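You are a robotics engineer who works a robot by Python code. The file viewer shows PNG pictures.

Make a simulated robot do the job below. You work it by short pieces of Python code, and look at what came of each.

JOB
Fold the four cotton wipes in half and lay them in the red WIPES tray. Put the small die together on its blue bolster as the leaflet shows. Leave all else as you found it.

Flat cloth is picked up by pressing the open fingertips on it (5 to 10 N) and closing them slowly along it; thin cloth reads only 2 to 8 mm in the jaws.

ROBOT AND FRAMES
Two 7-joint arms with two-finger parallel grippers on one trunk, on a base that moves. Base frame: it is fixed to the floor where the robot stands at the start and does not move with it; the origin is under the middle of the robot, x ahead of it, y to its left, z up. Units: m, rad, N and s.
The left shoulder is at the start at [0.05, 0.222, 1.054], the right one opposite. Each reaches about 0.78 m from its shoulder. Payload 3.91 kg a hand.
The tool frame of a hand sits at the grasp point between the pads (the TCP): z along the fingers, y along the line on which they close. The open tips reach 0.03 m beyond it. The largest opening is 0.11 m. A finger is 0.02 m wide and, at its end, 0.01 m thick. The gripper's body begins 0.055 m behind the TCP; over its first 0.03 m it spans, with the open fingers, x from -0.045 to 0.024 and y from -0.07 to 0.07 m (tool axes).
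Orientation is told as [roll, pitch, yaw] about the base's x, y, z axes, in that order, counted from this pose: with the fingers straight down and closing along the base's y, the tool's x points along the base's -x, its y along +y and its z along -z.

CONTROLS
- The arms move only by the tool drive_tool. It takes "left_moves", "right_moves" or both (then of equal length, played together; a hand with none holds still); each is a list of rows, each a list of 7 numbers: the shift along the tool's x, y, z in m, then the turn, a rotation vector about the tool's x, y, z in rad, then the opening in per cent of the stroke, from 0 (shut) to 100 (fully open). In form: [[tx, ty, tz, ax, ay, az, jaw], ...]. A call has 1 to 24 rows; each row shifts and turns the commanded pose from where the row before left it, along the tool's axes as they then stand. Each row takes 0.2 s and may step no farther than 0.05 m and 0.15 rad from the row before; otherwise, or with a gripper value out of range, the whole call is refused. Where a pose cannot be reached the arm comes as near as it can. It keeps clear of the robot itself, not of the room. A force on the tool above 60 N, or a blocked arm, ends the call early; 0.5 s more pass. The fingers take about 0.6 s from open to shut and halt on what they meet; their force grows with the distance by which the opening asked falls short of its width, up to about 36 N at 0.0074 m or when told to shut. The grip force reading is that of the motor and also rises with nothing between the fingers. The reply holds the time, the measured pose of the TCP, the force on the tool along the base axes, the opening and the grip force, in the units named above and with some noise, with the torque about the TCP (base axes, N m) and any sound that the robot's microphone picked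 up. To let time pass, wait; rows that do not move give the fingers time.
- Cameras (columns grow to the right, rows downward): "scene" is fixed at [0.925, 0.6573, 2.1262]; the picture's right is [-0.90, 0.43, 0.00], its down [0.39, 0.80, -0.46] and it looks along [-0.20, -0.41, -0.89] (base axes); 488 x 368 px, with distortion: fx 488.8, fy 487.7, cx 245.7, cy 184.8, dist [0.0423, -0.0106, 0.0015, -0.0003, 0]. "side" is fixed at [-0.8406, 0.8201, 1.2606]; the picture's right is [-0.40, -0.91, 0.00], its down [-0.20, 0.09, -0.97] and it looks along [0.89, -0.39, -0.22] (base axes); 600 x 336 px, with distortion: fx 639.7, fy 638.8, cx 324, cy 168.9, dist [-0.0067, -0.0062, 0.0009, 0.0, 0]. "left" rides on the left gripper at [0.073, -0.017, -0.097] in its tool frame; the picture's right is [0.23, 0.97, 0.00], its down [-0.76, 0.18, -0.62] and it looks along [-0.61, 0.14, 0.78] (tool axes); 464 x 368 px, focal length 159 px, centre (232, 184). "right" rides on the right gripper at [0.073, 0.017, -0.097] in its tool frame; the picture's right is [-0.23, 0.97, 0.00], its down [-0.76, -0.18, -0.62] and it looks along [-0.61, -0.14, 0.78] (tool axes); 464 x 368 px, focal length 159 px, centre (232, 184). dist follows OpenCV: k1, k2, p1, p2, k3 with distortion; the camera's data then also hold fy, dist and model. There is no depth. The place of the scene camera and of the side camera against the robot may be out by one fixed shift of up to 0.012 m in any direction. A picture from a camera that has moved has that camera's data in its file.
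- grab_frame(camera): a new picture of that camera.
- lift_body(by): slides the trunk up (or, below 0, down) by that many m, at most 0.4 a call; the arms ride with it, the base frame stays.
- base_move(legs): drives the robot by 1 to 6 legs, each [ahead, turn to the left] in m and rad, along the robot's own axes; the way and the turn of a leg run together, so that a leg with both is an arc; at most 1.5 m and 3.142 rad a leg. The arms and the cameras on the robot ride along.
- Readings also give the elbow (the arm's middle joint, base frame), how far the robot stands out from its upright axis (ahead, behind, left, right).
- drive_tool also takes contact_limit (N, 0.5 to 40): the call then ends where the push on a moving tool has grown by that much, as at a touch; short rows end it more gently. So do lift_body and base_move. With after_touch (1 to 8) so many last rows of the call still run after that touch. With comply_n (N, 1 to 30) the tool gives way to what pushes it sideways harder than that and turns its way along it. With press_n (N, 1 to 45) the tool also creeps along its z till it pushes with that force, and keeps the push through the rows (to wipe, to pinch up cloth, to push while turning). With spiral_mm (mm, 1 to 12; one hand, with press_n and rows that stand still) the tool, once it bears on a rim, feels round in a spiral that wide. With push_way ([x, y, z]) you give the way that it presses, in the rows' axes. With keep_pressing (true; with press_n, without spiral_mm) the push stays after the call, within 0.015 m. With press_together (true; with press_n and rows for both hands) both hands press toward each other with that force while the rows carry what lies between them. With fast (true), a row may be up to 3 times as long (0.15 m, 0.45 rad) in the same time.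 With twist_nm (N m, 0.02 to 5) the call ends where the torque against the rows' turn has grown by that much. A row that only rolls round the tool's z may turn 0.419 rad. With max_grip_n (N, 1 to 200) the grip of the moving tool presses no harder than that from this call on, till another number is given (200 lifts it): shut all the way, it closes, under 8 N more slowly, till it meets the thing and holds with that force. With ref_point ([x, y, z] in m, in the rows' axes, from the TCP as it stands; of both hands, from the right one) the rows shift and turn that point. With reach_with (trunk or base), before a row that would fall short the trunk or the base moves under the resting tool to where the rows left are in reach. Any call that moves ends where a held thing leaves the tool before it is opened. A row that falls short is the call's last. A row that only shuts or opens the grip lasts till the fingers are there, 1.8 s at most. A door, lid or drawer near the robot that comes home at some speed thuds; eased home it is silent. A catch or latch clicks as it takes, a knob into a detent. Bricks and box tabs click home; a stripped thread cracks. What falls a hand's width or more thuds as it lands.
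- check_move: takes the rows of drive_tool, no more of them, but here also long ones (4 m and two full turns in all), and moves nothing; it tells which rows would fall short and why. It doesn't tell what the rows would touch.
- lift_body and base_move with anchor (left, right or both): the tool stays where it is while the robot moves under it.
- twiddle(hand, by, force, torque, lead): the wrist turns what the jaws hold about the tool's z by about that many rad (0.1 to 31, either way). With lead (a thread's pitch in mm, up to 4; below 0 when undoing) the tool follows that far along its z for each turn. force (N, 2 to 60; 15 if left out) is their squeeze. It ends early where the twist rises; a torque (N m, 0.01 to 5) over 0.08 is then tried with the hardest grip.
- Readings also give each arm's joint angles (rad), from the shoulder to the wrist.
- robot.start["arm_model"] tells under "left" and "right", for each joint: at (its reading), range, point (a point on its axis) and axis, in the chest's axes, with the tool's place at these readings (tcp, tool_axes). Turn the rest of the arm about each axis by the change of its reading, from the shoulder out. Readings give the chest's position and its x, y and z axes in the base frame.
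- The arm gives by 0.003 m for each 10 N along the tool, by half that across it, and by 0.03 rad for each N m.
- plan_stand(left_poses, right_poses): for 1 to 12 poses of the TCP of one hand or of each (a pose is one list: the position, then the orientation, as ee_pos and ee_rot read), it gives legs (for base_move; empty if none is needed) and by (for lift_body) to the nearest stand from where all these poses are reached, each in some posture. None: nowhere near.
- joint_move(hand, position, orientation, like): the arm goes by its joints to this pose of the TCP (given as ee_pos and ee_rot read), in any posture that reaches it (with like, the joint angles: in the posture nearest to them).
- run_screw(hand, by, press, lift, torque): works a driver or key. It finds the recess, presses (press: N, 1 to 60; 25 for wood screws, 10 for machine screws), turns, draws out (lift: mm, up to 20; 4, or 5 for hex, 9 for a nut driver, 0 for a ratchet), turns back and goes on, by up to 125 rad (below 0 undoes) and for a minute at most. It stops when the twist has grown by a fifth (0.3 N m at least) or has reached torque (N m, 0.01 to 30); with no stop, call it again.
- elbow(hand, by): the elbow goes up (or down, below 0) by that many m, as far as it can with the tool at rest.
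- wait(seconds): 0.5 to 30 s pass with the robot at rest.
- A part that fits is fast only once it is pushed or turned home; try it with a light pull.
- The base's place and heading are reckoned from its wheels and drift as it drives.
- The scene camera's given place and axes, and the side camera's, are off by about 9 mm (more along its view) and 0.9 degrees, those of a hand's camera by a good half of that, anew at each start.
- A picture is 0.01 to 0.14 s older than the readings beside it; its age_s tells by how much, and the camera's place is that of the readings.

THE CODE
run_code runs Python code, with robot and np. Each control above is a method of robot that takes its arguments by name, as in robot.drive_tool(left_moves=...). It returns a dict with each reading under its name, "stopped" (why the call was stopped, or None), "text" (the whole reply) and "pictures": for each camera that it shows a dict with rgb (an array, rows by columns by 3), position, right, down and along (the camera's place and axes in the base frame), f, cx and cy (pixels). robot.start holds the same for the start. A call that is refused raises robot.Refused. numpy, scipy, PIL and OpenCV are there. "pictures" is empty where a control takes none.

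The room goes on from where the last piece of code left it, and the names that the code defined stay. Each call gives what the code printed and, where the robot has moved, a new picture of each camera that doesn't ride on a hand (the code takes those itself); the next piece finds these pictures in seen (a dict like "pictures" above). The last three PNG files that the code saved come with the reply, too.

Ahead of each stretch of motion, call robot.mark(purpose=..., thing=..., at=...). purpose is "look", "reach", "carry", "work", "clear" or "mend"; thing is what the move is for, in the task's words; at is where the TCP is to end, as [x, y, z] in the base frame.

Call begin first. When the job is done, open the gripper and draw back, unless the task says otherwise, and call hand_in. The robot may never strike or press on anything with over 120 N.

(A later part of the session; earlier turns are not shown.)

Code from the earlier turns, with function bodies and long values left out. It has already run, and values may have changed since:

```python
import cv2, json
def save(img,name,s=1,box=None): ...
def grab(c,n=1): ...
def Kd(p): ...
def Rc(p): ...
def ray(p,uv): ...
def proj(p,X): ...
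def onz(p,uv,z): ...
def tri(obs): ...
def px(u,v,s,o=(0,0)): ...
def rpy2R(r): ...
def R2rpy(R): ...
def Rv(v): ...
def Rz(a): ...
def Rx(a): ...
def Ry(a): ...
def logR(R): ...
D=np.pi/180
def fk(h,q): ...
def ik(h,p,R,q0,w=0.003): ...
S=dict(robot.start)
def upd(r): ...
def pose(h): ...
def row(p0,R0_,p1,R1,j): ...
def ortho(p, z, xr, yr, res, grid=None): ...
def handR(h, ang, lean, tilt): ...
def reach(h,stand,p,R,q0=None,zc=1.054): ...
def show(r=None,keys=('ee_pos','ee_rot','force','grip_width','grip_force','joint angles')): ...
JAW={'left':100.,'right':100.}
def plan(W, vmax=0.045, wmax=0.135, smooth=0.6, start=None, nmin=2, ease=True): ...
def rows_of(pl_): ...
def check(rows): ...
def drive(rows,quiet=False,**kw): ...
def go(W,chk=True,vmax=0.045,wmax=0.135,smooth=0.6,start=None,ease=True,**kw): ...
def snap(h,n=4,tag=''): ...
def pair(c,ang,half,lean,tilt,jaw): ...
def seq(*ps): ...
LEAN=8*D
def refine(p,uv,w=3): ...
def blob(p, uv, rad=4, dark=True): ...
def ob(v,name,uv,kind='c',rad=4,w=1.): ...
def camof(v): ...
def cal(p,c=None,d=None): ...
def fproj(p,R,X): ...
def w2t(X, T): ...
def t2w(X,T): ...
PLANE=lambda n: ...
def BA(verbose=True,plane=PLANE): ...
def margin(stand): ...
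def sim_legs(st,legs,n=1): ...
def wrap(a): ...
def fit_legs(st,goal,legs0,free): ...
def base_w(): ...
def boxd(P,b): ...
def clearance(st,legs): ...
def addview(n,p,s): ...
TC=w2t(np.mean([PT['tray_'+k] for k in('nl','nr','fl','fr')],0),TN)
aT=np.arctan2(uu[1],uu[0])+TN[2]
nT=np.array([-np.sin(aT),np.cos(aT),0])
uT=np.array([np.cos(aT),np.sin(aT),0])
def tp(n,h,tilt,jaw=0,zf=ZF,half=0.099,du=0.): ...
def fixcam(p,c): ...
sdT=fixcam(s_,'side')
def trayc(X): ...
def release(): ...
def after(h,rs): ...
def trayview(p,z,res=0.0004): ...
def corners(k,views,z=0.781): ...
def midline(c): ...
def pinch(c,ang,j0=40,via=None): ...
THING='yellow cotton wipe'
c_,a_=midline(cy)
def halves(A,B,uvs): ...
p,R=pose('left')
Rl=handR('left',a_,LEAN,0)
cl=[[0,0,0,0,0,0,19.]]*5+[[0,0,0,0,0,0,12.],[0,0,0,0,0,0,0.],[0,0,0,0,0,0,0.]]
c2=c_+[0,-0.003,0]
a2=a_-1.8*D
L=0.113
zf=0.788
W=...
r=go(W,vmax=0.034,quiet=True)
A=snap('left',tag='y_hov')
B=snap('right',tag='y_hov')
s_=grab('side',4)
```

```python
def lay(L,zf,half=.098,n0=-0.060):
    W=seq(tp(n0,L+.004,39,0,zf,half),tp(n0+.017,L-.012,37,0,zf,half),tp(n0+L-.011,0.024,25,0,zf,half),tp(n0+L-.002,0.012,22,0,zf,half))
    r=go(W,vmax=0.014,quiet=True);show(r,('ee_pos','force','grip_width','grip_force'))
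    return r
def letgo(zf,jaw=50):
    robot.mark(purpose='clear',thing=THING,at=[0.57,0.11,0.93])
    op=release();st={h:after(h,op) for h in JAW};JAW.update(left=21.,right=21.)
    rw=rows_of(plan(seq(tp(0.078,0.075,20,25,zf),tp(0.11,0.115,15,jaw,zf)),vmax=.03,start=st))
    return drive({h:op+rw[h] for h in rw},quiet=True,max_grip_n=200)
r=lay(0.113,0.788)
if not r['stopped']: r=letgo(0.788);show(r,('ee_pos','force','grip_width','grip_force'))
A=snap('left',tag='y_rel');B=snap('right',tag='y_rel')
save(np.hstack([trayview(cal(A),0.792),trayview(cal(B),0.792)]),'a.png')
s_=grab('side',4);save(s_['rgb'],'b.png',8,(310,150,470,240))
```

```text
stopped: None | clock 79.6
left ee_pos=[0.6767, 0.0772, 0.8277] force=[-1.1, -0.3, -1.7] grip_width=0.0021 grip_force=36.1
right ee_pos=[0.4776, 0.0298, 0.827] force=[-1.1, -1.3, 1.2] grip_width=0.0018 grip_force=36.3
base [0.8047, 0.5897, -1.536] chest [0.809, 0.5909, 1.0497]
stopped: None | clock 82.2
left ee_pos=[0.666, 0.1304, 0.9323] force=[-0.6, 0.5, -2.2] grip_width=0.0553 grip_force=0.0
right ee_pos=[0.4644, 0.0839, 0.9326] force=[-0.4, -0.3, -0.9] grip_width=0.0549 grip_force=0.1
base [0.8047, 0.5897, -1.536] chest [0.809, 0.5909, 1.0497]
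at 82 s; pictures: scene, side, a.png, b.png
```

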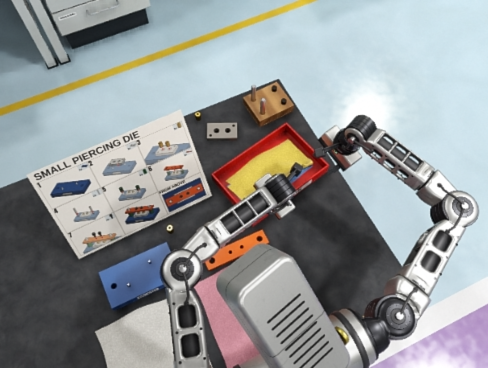

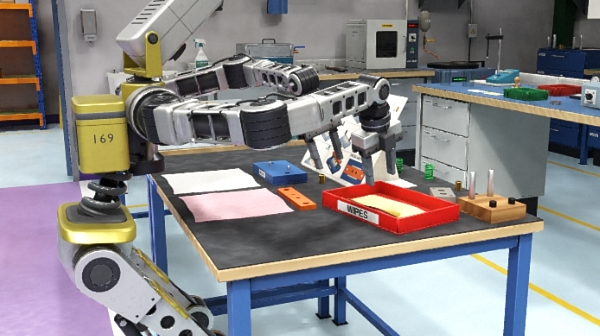

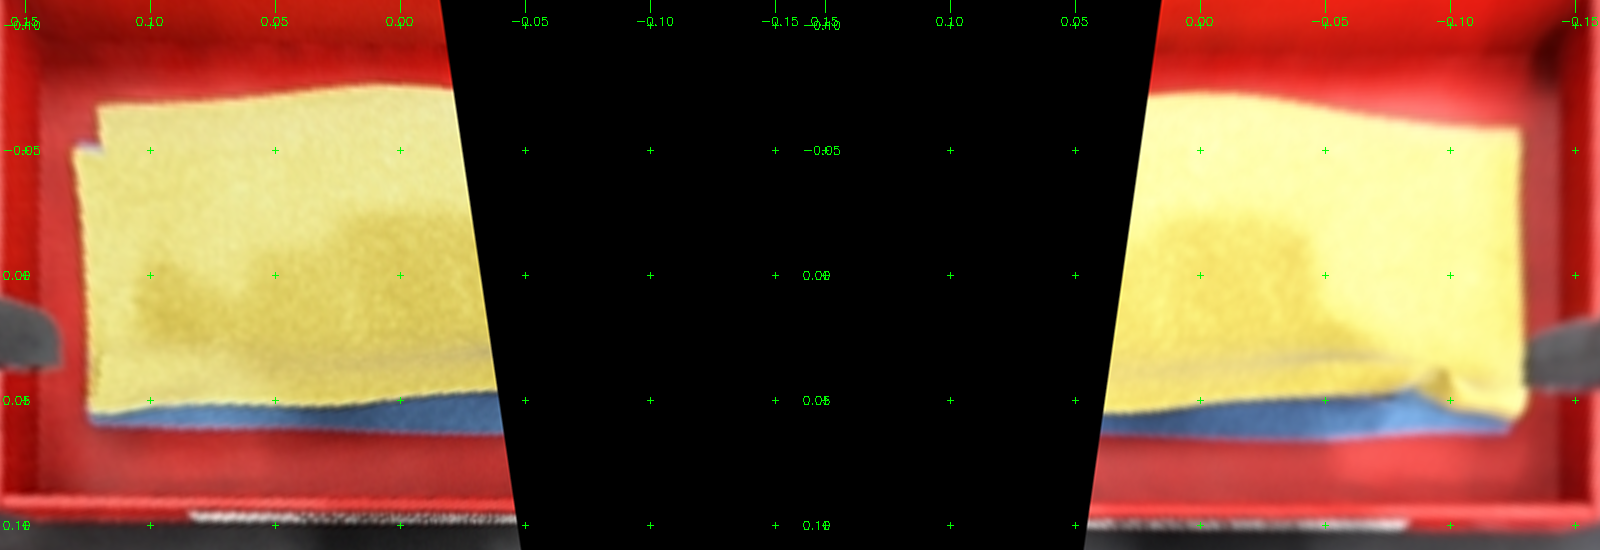

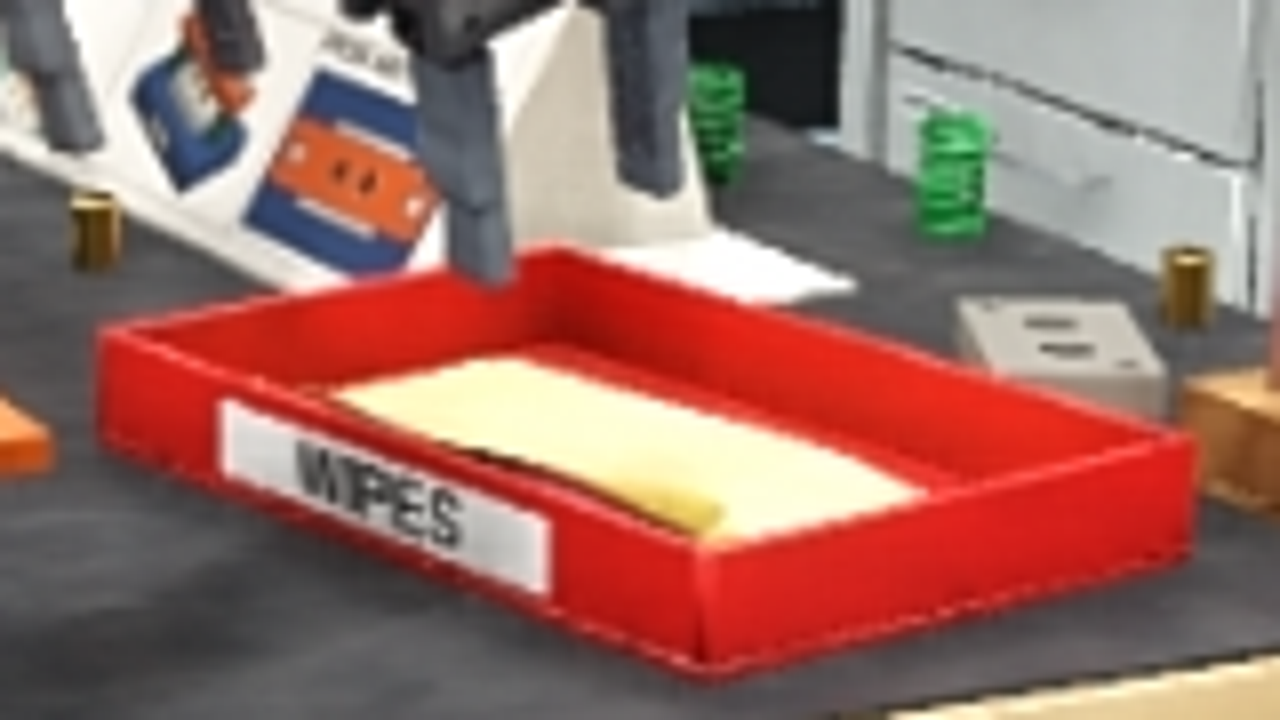

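```python
def pinch(c,ang,j0=50,via=None,N=9):
    robot.mark(purpose='reach',thing=THING,at=list(map(float,c+[0,0,.031])))
    W=seq(*(via or []),pair(c+[0,0,0.05],ang,0.10,LEAN,0,j0),pair(c+[0,0,0.005],ang,0.10,LEAN,0,j0))
    r=go(W,quiet=True,vmax=0.042)
    if r['stopped']: return r
    robot.mark(purpose='work',thing=THING,at=list(map(float,c+[0,0,.031])))
    st=[[0,0,0,0,0,0,float(j0)]]*6
    r=drive({'left':st,'right':st},press_n=N,quiet=True);show(r,('ee_pos','ee_rot','force','wrist_torque'))
    if min(S['left_force'][2],S['right_force'][2])<3: print('no press');return r
    cl=[[0,0,0,0,0,0,float(j)] for j in np.linspace(j0,0,11)[1:]]+[[0,0,0,0,0,0,0]]
    r=drive({'left':cl,'right':cl},press_n=N,quiet=True)
    return r
def halves2(A,B,c,g=0.022):
    for q,ks in((A,('fr','fl')),(B,('nr','nl'))):
        p,R=q['tcp'];t=p+.03*R[:,2];im=q['rgb'];out=[]
        for k in ks:
            X=c[k]+[0,g if k[1]=='r' else -g,0];uv=proj(cal(q),X)
            gr=np.max(im,2).astype(np.float32);x0,y0=int(uv[0])-22,int(uv[1])-10
            H=cv2.cornerMinEigenVal(cv2.GaussianBlur(gr,(0,0),1),5)[y0:y0+20,x0:x0+44];j=np.unravel_index(H.argmax(),H.shape)
            u2=refine(q,np.array([x0+j[1],y0+j[0]],float),4);out.append(((onz(cal(q),u2,0.781)-t)[:2]*1000).round(1))
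        print(q['hand'],out)
THING='pink cotton wipe'
cp=corners('p',[A,B]);c_,a_=midline(cp);print(c_,a_/D)
r=pinch(c_,a_);show(r,('ee_pos','force','grip_width','grip_force'))
A=snap('left',tag='p_pinch');B=snap('right',tag='p_pinch');halves2(A,B,cp)
save(np.hstack([A['rgb'][:260],B['rgb'][:260]]),'a.png',2)
```

```text
nl [0.6966 0.4623 0.7812] []
nr [0.6917 0.2097 0.7808] []
fl [0.9464 0.461  0.781 ] []
fr [0.9412 0.2077 0.7813] []
[0.817  0.3352 0.781 ] -0.372175009677331
stopped: None | clock 86.2
left ee_pos=[0.9193, 0.3364, 0.8122] ee_rot=[0.002, 0.138, -0.002] force=[1.3, 1.0, 9.5] wrist_torque=[-0.04, -0.31, -0.09]
right ee_pos=[0.7134, 0.336, 0.8119] ee_rot=[-0.002, 0.135, 3.135] force=[-3.1, -0.5, 6.2] wrist_torque=[0.09, -0.02, -0.04]
base [0.8047, 0.5897, -1.536] chest [0.8089, 0.5915, 1.053]
stopped: None | clock 90.6
left ee_pos=[0.9179, 0.3387, 0.8122] force=[-0.4, 3.3, 9.4] grip_width=0.0021 grip_force=36.1
right ee_pos=[0.7143, 0.3369, 0.8119] force=[0.3, -0.2, 7.6] grip_width=0.0028 grip_force=36.3
base [0.8047, 0.5897, -1.536] chest [0.809, 0.5918, 1.0531]
left [array([  22.1, -115.6]), array([ 29.7, 101.3])]
right [array([-31.6, -96.8]), array([-25.4, 100.7])]
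at 91 s; pictures: scene, side, a.png
```

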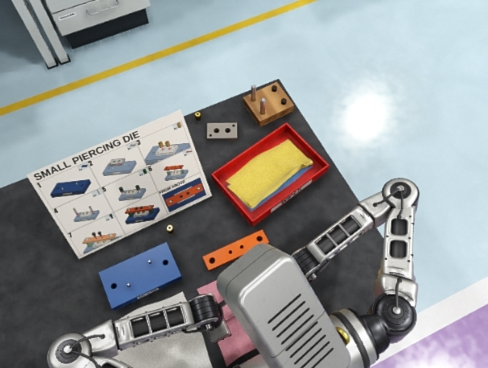

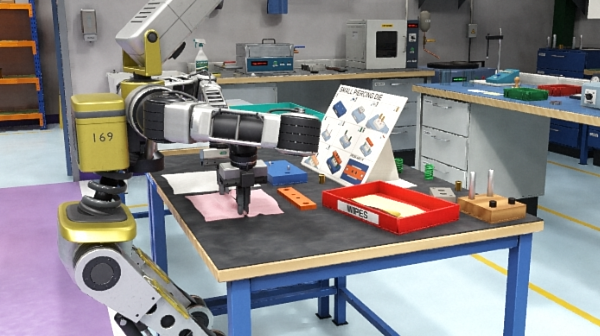

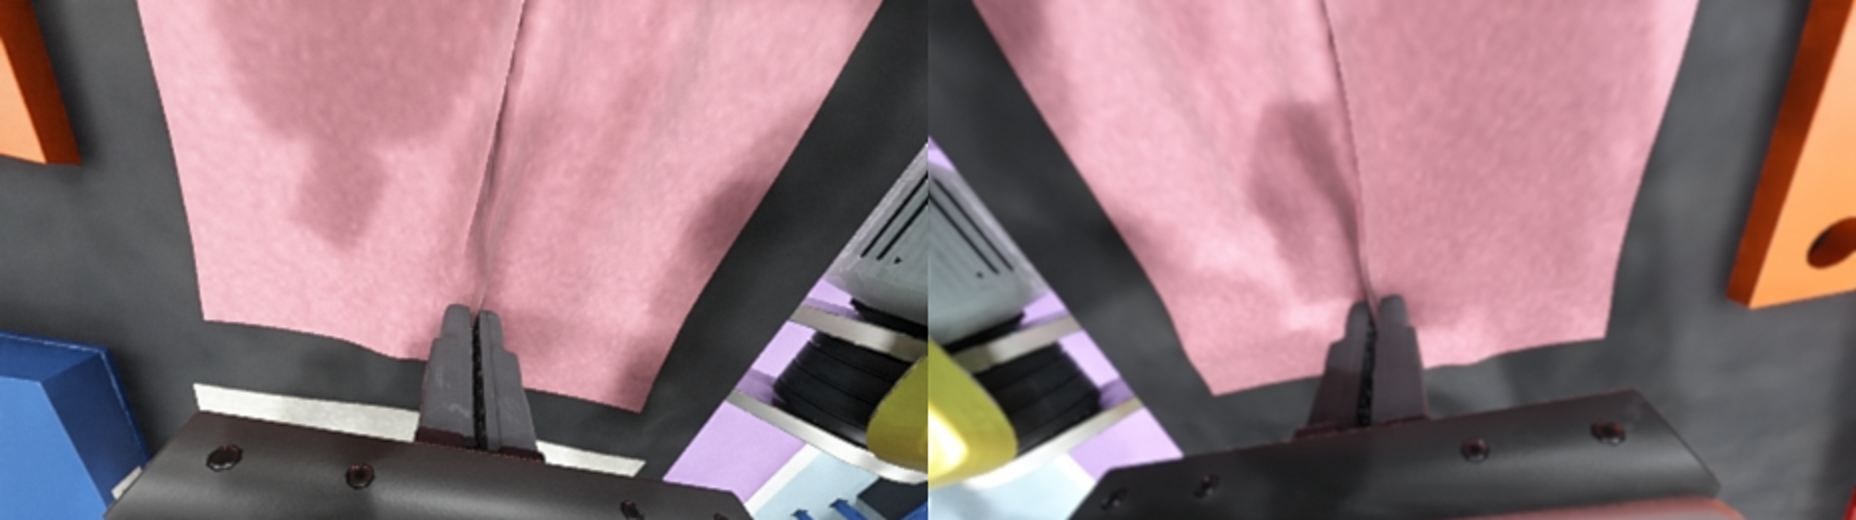

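```python
def carry(c,a,L,zf,n0=-0.062):
    robot.mark(purpose='carry',thing=THING,at=[0.59,0.04,0.83])
    hov=TC+n0*nT;d=hov-c;d[2]=0;e=d/np.linalg.norm(d)
    W=seq(pair(c+[0,0,0.02],a,0.098,LEAN,0,0),pair(c+[0,0,0.14],a,0.098,LEAN,0,0),pair(c+e*.07+[0,0,0.19],a+2*D,0.098,LEAN,6*D,0),tp(-0.015,L+0.07,34,0,zf,.098),tp(n0,L+0.025,40,0,zf,.098))
    return go(W,vmax=0.034,quiet=True)
r=carry(c_+[0,.002,0],a_,0.108,0.793);show(r,('ee_pos','force','grip_width','grip_force'))
A=snap('left',tag='p_hov');B=snap('right',tag='p_hov')
save(np.hstack([A['rgb'][:260],B['rgb'][:260]]),'a.png',2)
s_=grab('side',4);save(s_['rgb'],'b.png',8,(310,110,470,240))
```

```text
stopped: None | clock 95.3
left ee_pos=[0.7018, -0.0288, 0.9431] force=[-0.8, -0.5, -3.4] grip_width=0.0021 grip_force=35.9
right ee_pos=[0.5019, -0.0736, 0.946] force=[-1.1, -1.3, 0.0] grip_width=0.0028 grip_force=35.4
base [0.8047, 0.5897, -1.536] chest [0.8089, 0.5909, 1.0541]
at 96 s; pictures: scene, side, a.png, b.png
```

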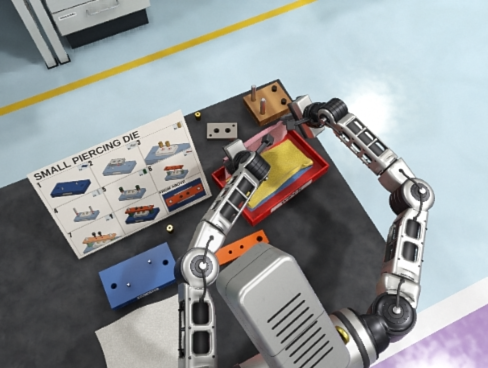

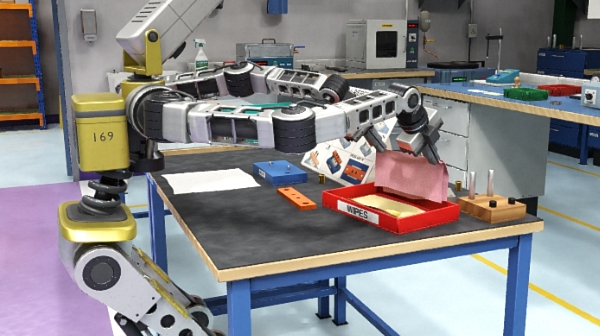

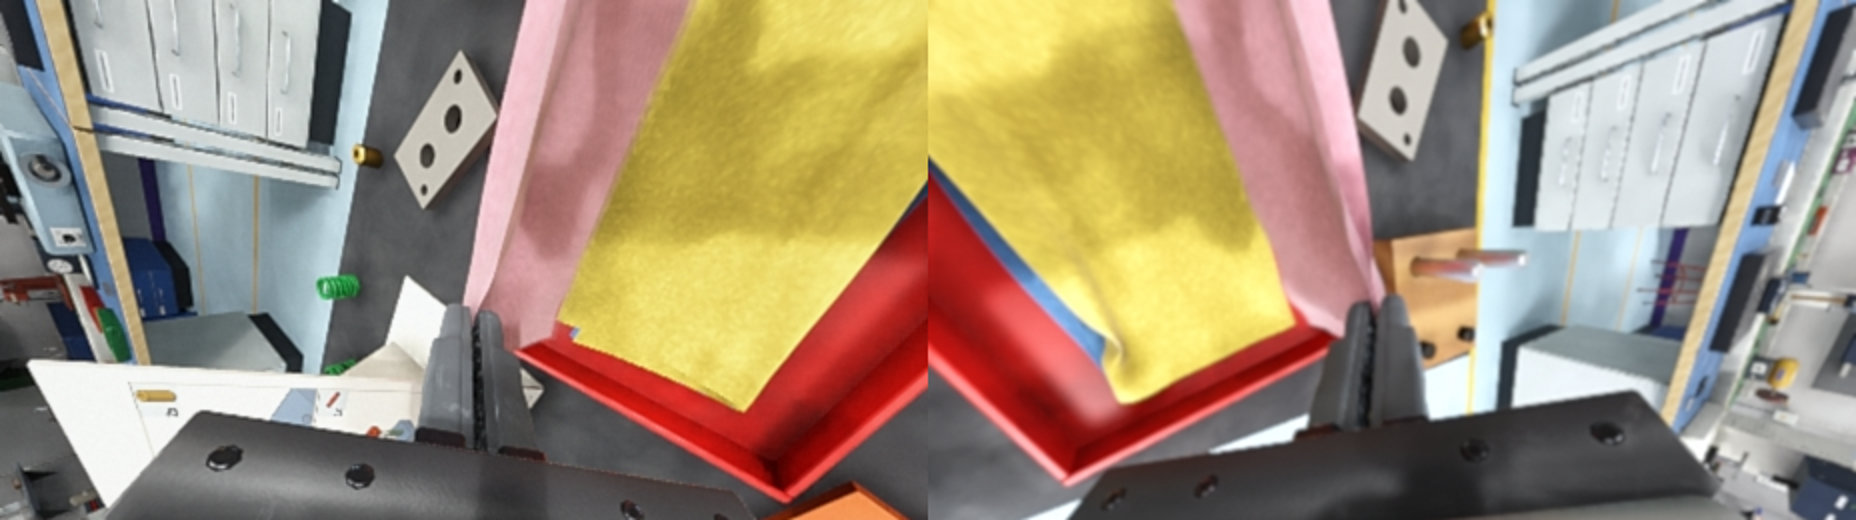

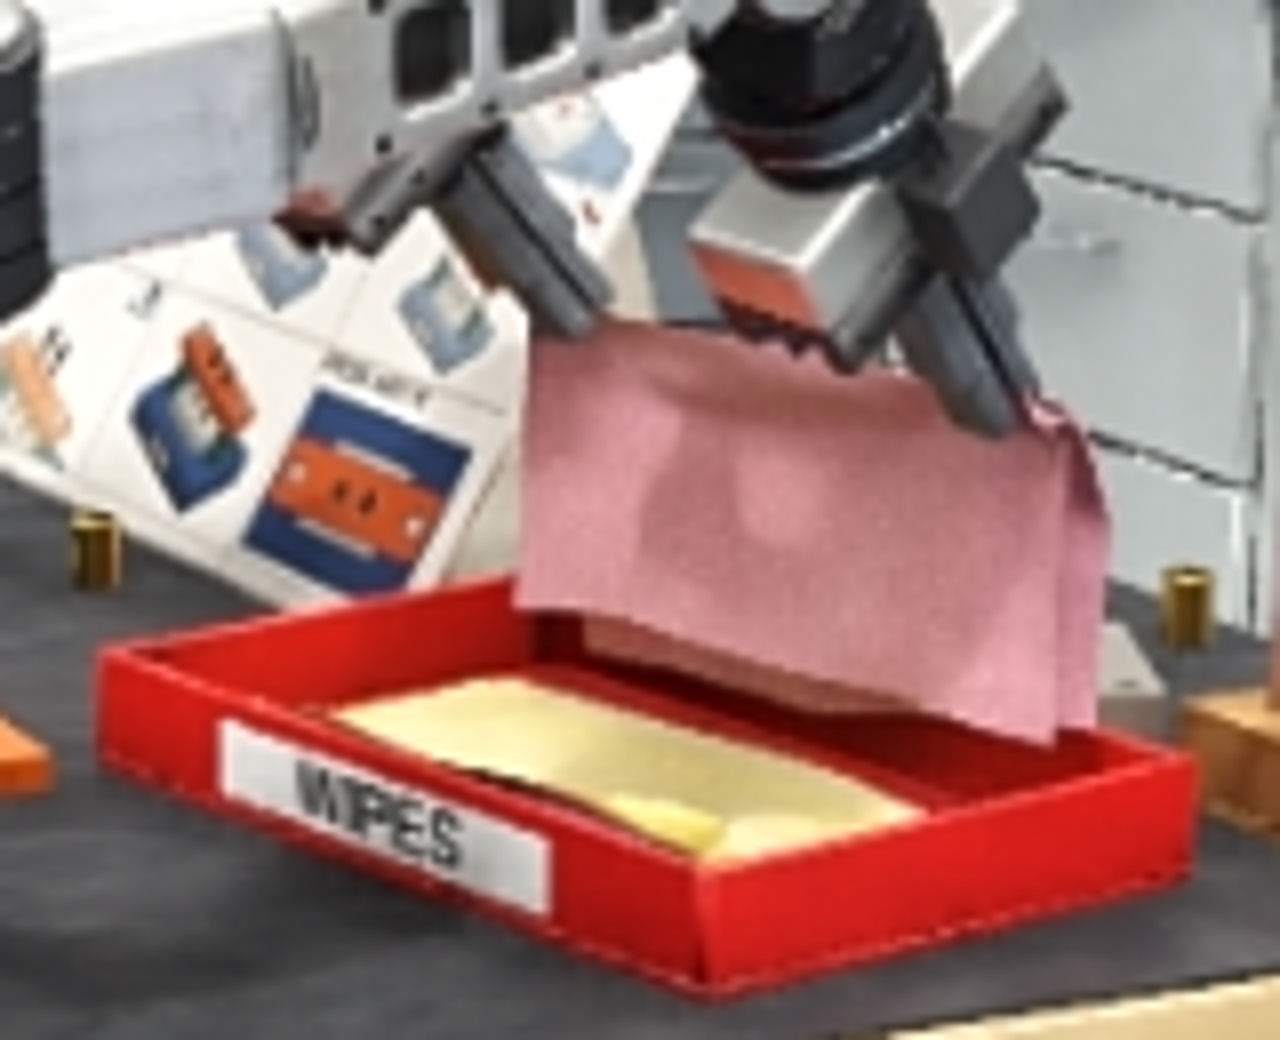

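```python
r=lay(0.110,0.793,n0=-0.055)
if not r['stopped']: r=letgo(0.793);show(r,('ee_pos','force','grip_width','grip_force'))
A=snap('left',tag='p_rel');B=snap('right',tag='p_rel')
save(np.hstack([trayview(cal(A),0.797),trayview(cal(B),0.797)]),'a.png')
s_=grab('side',4);save(s_['rgb'],'b.png',8,(310,150,470,240))
save(np.hstack([A['rgb'][:260],B['rgb'][:260]]),'c.png',2)
```

```text
stopped: None | clock 99.2
left ee_pos=[0.6769, 0.0788, 0.8322] force=[-1.0, -0.3, -2.3] grip_width=0.0021 grip_force=35.7
right ee_pos=[0.4775, 0.0326, 0.8322] force=[-0.8, -1.1, 0.1] grip_width=0.0028 grip_force=35.7
base [0.8047, 0.5897, -1.536] chest [0.809, 0.591, 1.0535]
stopped: None | clock 101.9
left ee_pos=[0.6649, 0.1313, 0.9369] force=[1.5, 0.6, -2.4] grip_width=0.0549 grip_force=0.1
right ee_pos=[0.464, 0.0843, 0.9364] force=[-0.5, -1.0, 0.2] grip_width=0.0549 grip_force=0.1
base [0.8047, 0.5897, -1.536] chest [0.8089, 0.5909, 1.0535]
at 102 s; pictures: scene, side, a.png, b.png, c.png
```

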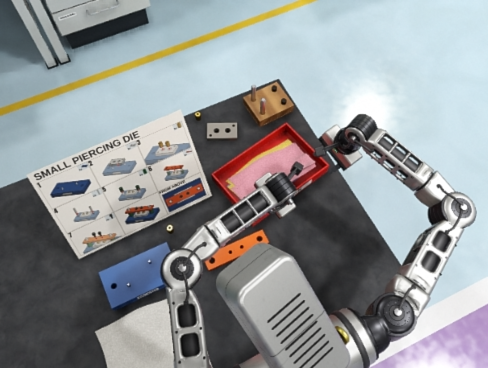

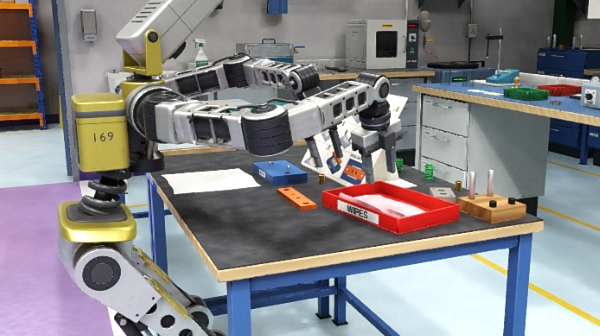

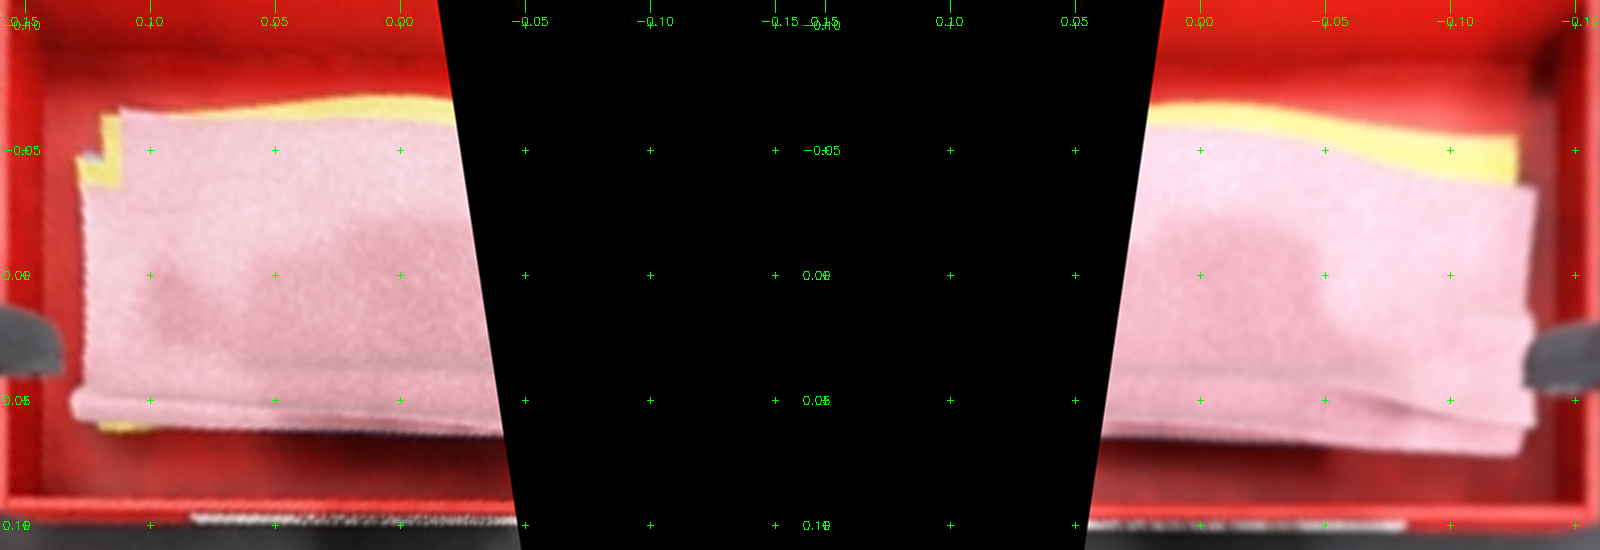

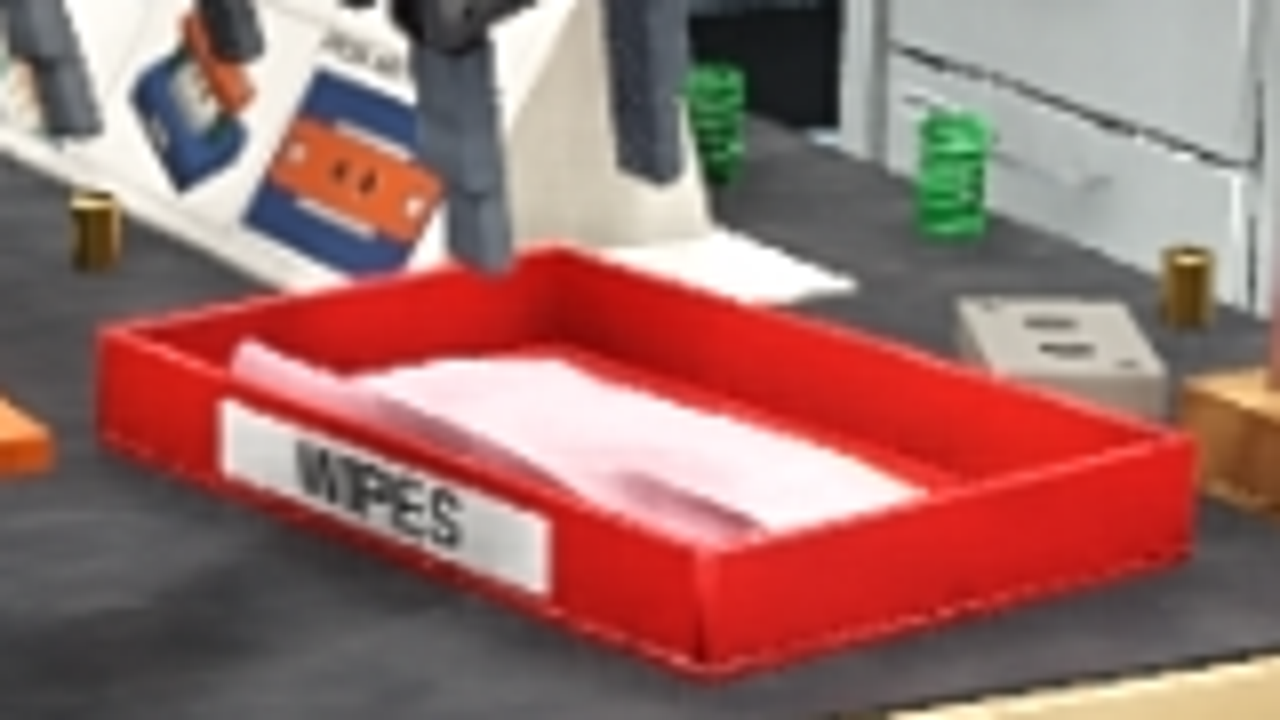

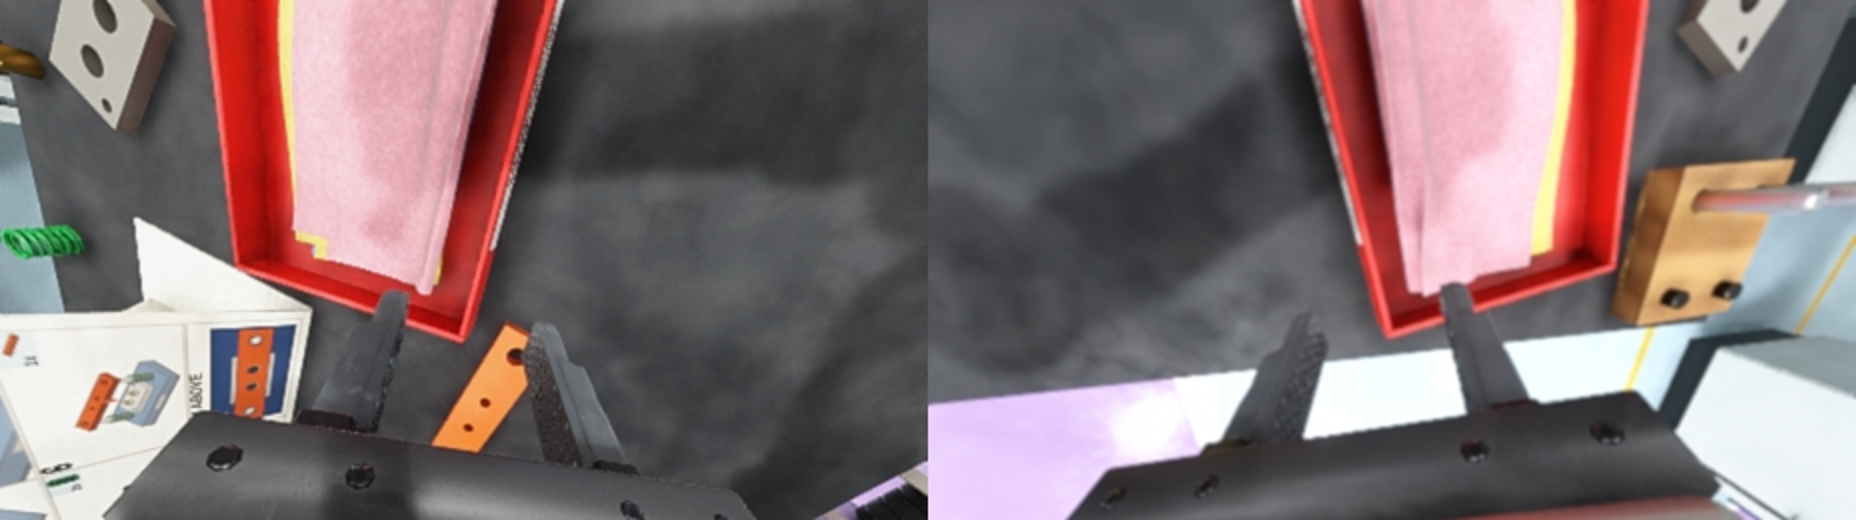

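```python
A=snap('left',10,tag='p_rel');B=snap('right',10,tag='p_rel');s_=grab('side',10);c_s=grab('scene',10)
save(np.hstack([A['rgb'][60:170,130:260],B['rgb'][60:170,210:340]]),'a.png',7)
save(s_['rgb'],'b.png',14,(325,175,440,230))
save(c_s['rgb'],'c.png',10,(205,125,325,225))
print(trayc(tri([(sdT,px(245,340,8,(310,150))),(cal(A),px(424,292,2))])[0]))
```

```text
[0.1235 0.0573 0.8147]
at 102 s; pictures: a.png, b.png, c.png
```

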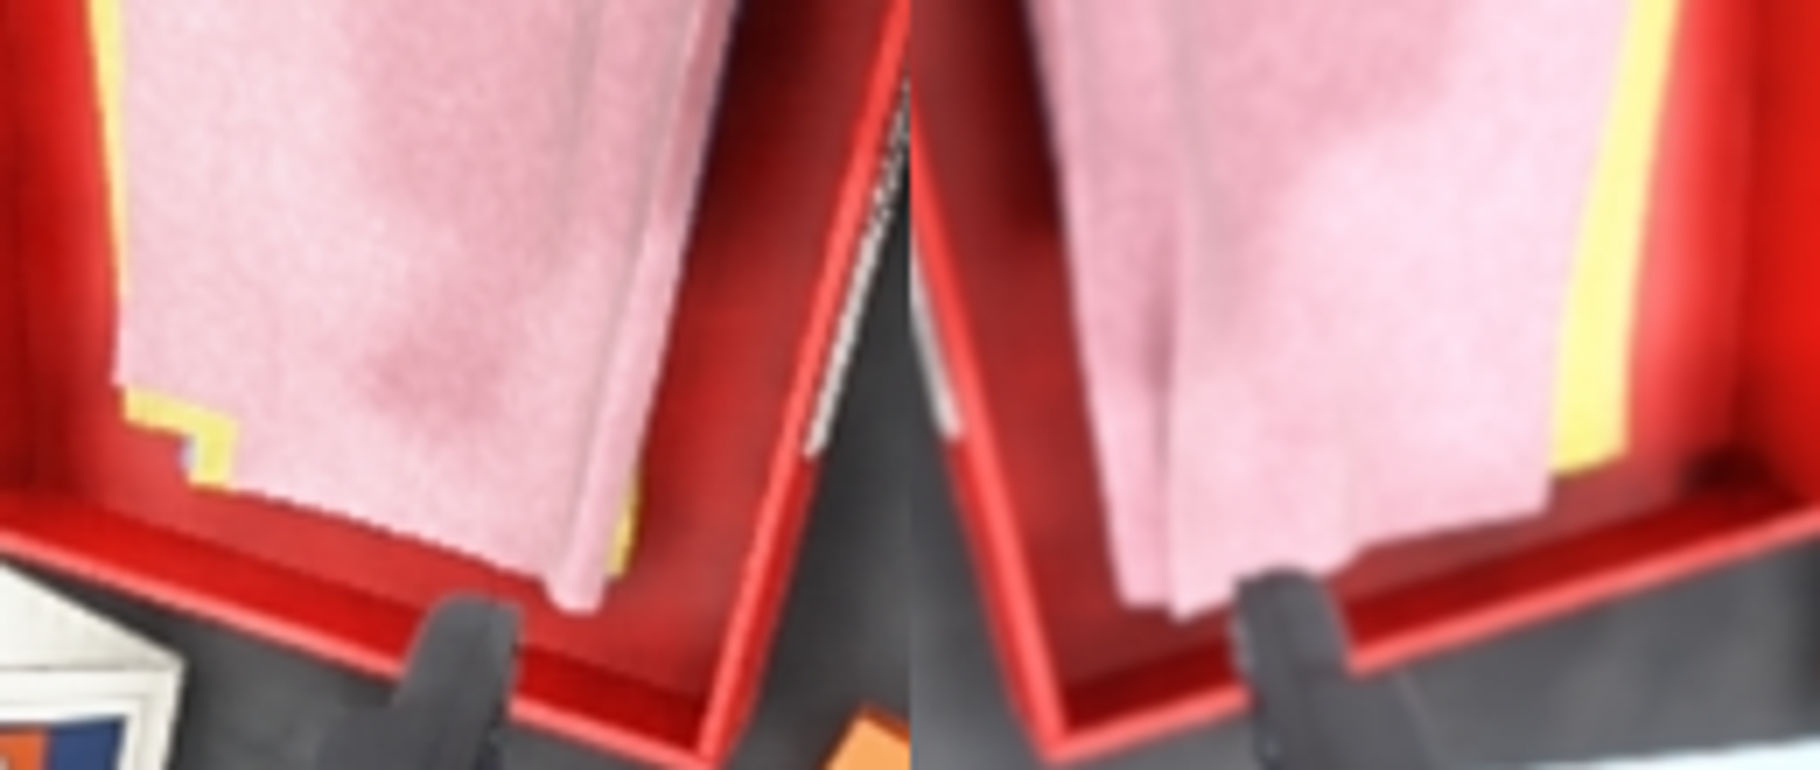

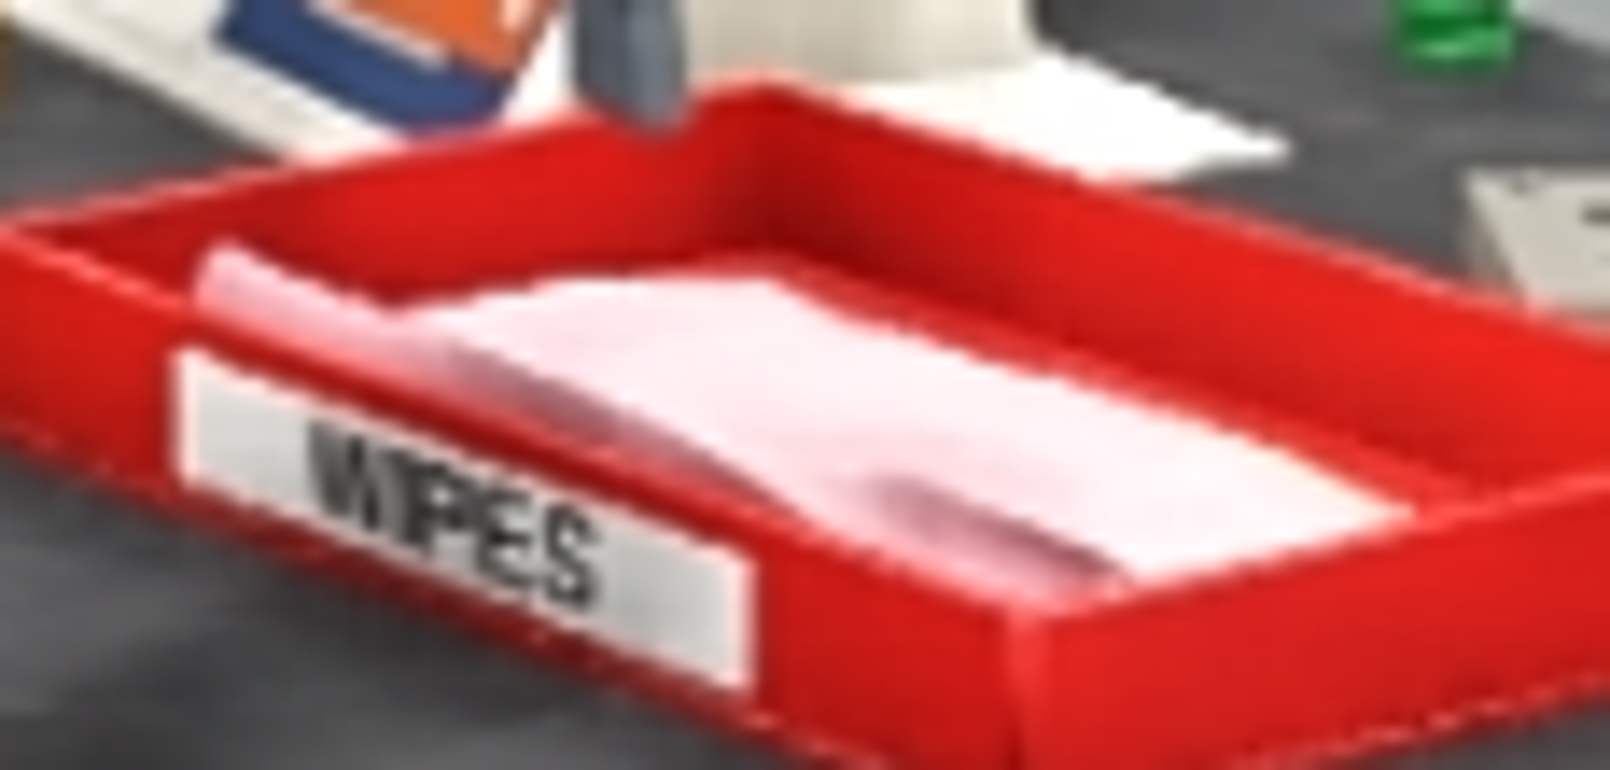

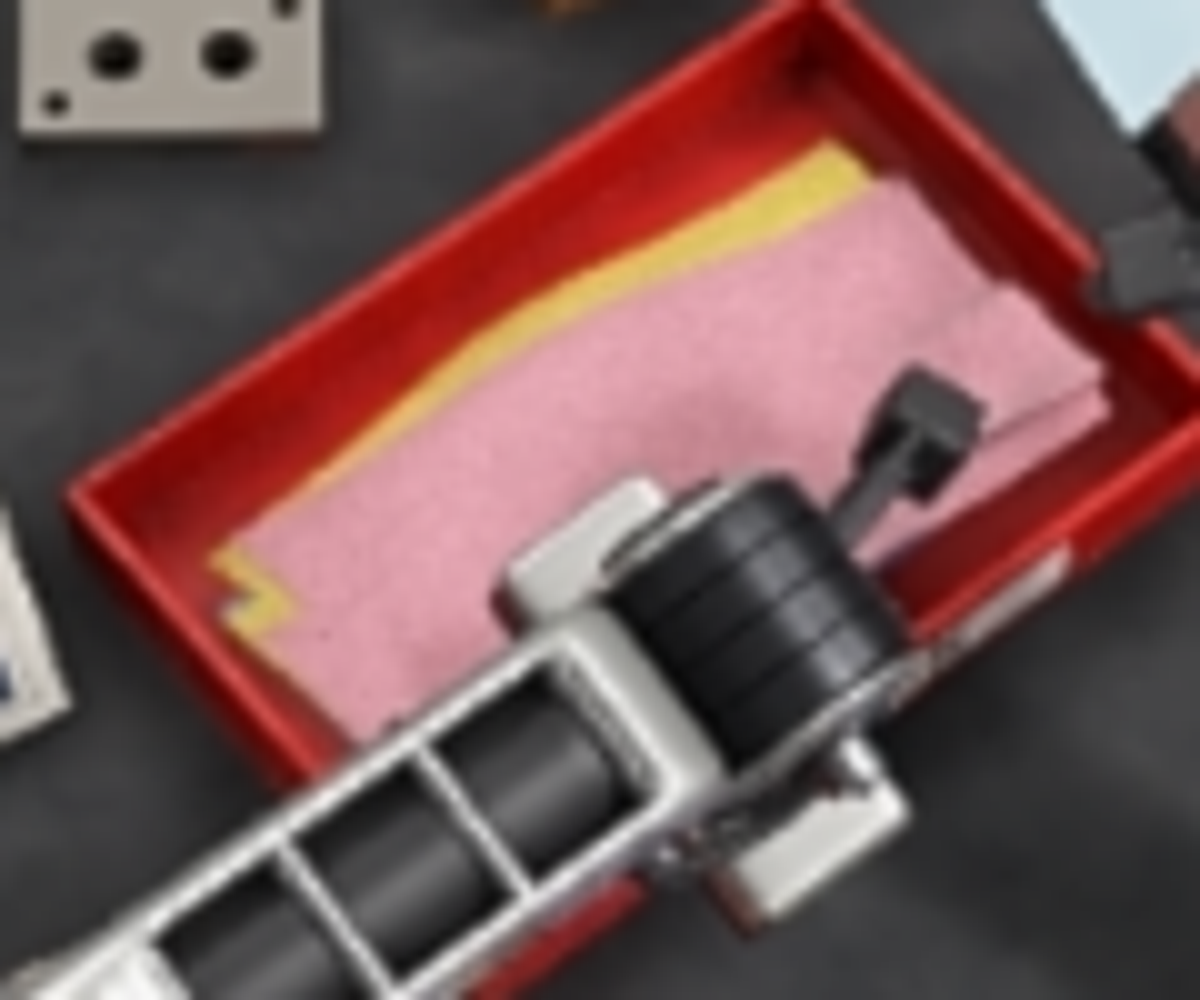

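```python
def tl(h,u,n,z,tilt,jaw):
    R=handR(h,aT,LEAN,tilt*D);return (TC+u*uT+n*nT+[0,0,z]-.03*R[:,2],R,jaw)
robot.mark(purpose='mend',thing='pink cotton wipe',at=list(map(float,tl('left',.104,.07,.80,24,0)[0])))
r=go({'left':[tl('left',.104,.060,.84,10,26),tl('left',.104,.054,.803,8,26)]},vmax=.03,quiet=True)
A=snap('left',tag='p_mend');save(A['rgb'][:260],'a.png',3)
show(r,('ee_pos','force','grip_width'))
if not r['stopped']:
    r=drive({'left':[[0,0,0,0,0,0,0.]]*2},quiet=True);show(r,('ee_pos','force','grip_width','grip_force'))
    A=snap('left',tag='p_mend');save(A['rgb'][:260],'b.png',3)
```

```text
stopped: None | clock 103.6
left ee_pos=[0.6838, 0.0737, 0.8325] force=[-0.3, 1.3, -1.3] grip_width=0.029
right ee_pos=[0.4644, 0.0839, 0.9363] force=[-0.6, -1.1, 0.2] grip_width=0.0549
base [0.8047, 0.5897, -1.536] chest [0.809, 0.5909, 1.0535]
stopped: None | clock 104.3
left ee_pos=[0.6837, 0.0737, 0.8325] force=[-0.3, 1.2, -1.1] grip_width=0.0024 grip_force=35.9
right ee_pos=[0.4644, 0.084, 0.9362] force=[-0.6, -1.0, 0.2] grip_width=0.0549 grip_force=0.0
base [0.8047, 0.5897, -1.536] chest [0.809, 0.5909, 1.0535]
at 104 s; pictures: scene, side, a.png, b.png
```

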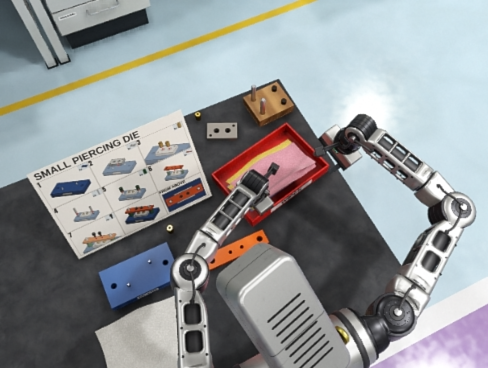

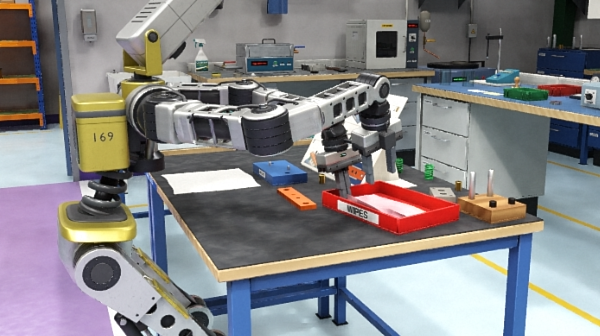

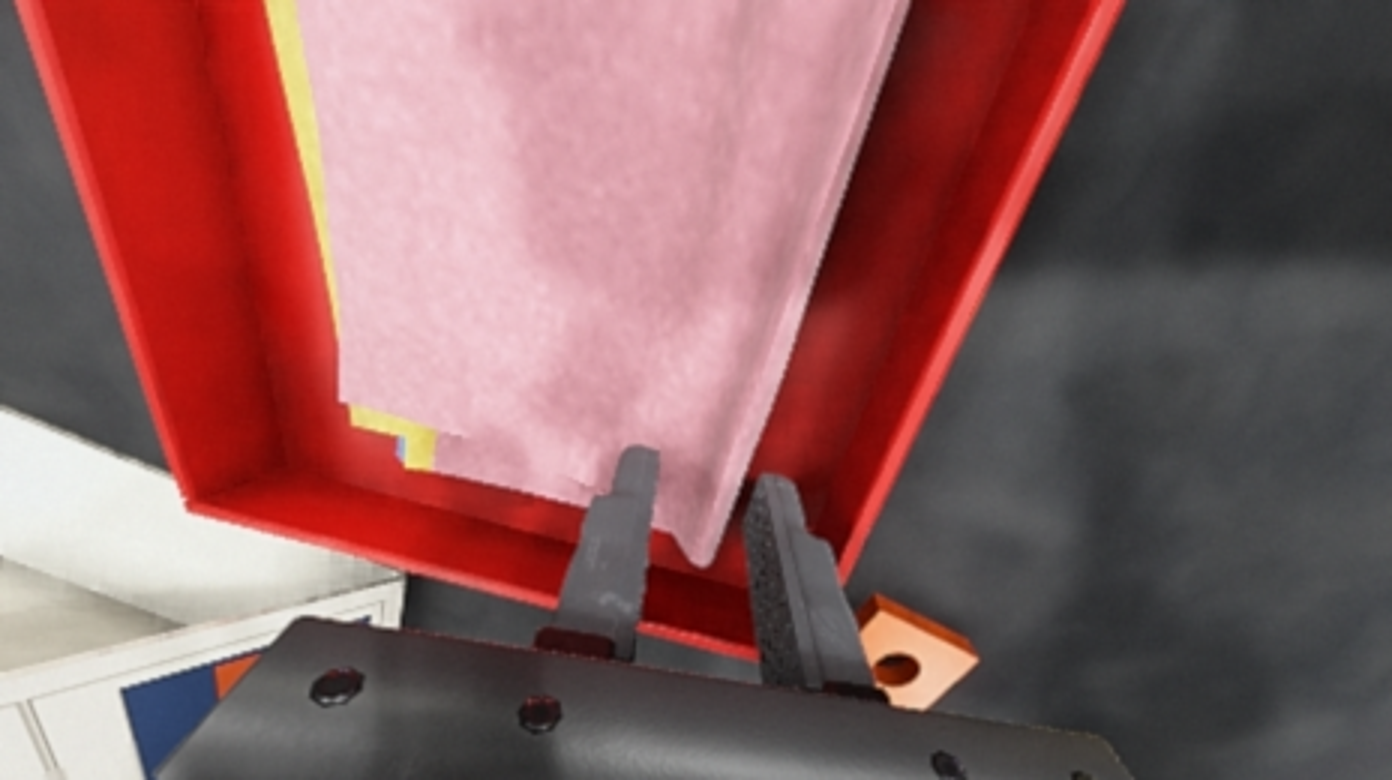

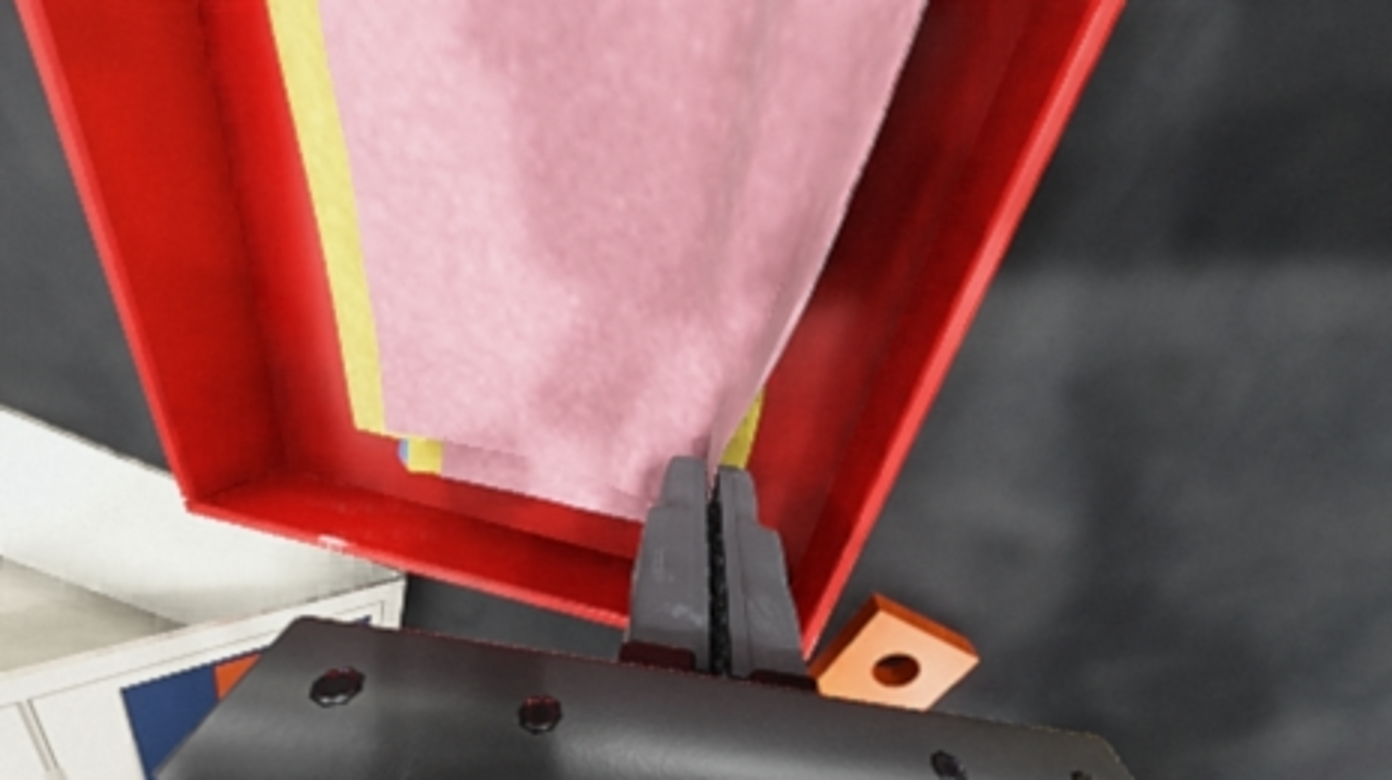

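```python
r=go({'left':[tl('left',.104,.065,.804,20,0),tl('left',.104,.066,.802,30,0)]},vmax=.006,wmax=.08,quiet=True);show(r,('ee_pos','force','grip_width'))
robot.mark(purpose='clear',thing='pink cotton wipe',at=[0.665,0.13,0.937])
op=[[0,0,-0.001,0,0,0,12.],[0,0,-0.002,0,0,0,12.],[0,-0.002,-0.005,0,0,0,12.],[0,-0.001,-0.010,0,0,0,12.]]
p,R=pose('left');print(R[:,1]@nT)
st={'left':after('left',op)};JAW['left']=12.
rw=rows_of(plan({'left':[tl('left',.102,.09,.86,22,20),tl('left',.099,.11,.908,15,50)]},vmax=.03,start=st))
r=drive({'left':op+rw['left']},quiet=True);show(r,('ee_pos','force','grip_width'))
A=snap('left',tag='p_rel2');B=snap('right',tag='p_rel2')
save(np.hstack([trayview(cal(A),0.797),trayview(cal(B),0.797)]),'a.png')
s_=grab('side',4);save(s_['rgb'],'b.png',8,(310,150,470,240))
```

```text
stopped: None | clock 106.0
left ee_pos=[0.6787, 0.0959, 0.828] force=[-0.3, -1.8, -2.0] grip_width=0.0024
right ee_pos=[0.4644, 0.0839, 0.9362] force=[-0.6, -1.1, 0.2] grip_width=0.0549
base [0.8047, 0.5897, -1.536] chest [0.8089, 0.5909, 1.0538]
0.8673658163609709
stopped: None | clock 108.4
left ee_pos=[0.665, 0.1322, 0.9361] force=[-1.8, -0.9, -2.9] grip_width=0.0556
right ee_pos=[0.4644, 0.0839, 0.9362] force=[-0.6, -1.0, 0.2] grip_width=0.0549
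base [0.8047, 0.5897, -1.536] chest [0.809, 0.5909, 1.0538]
at 108 s; pictures: scene, side, a.png, b.png
```

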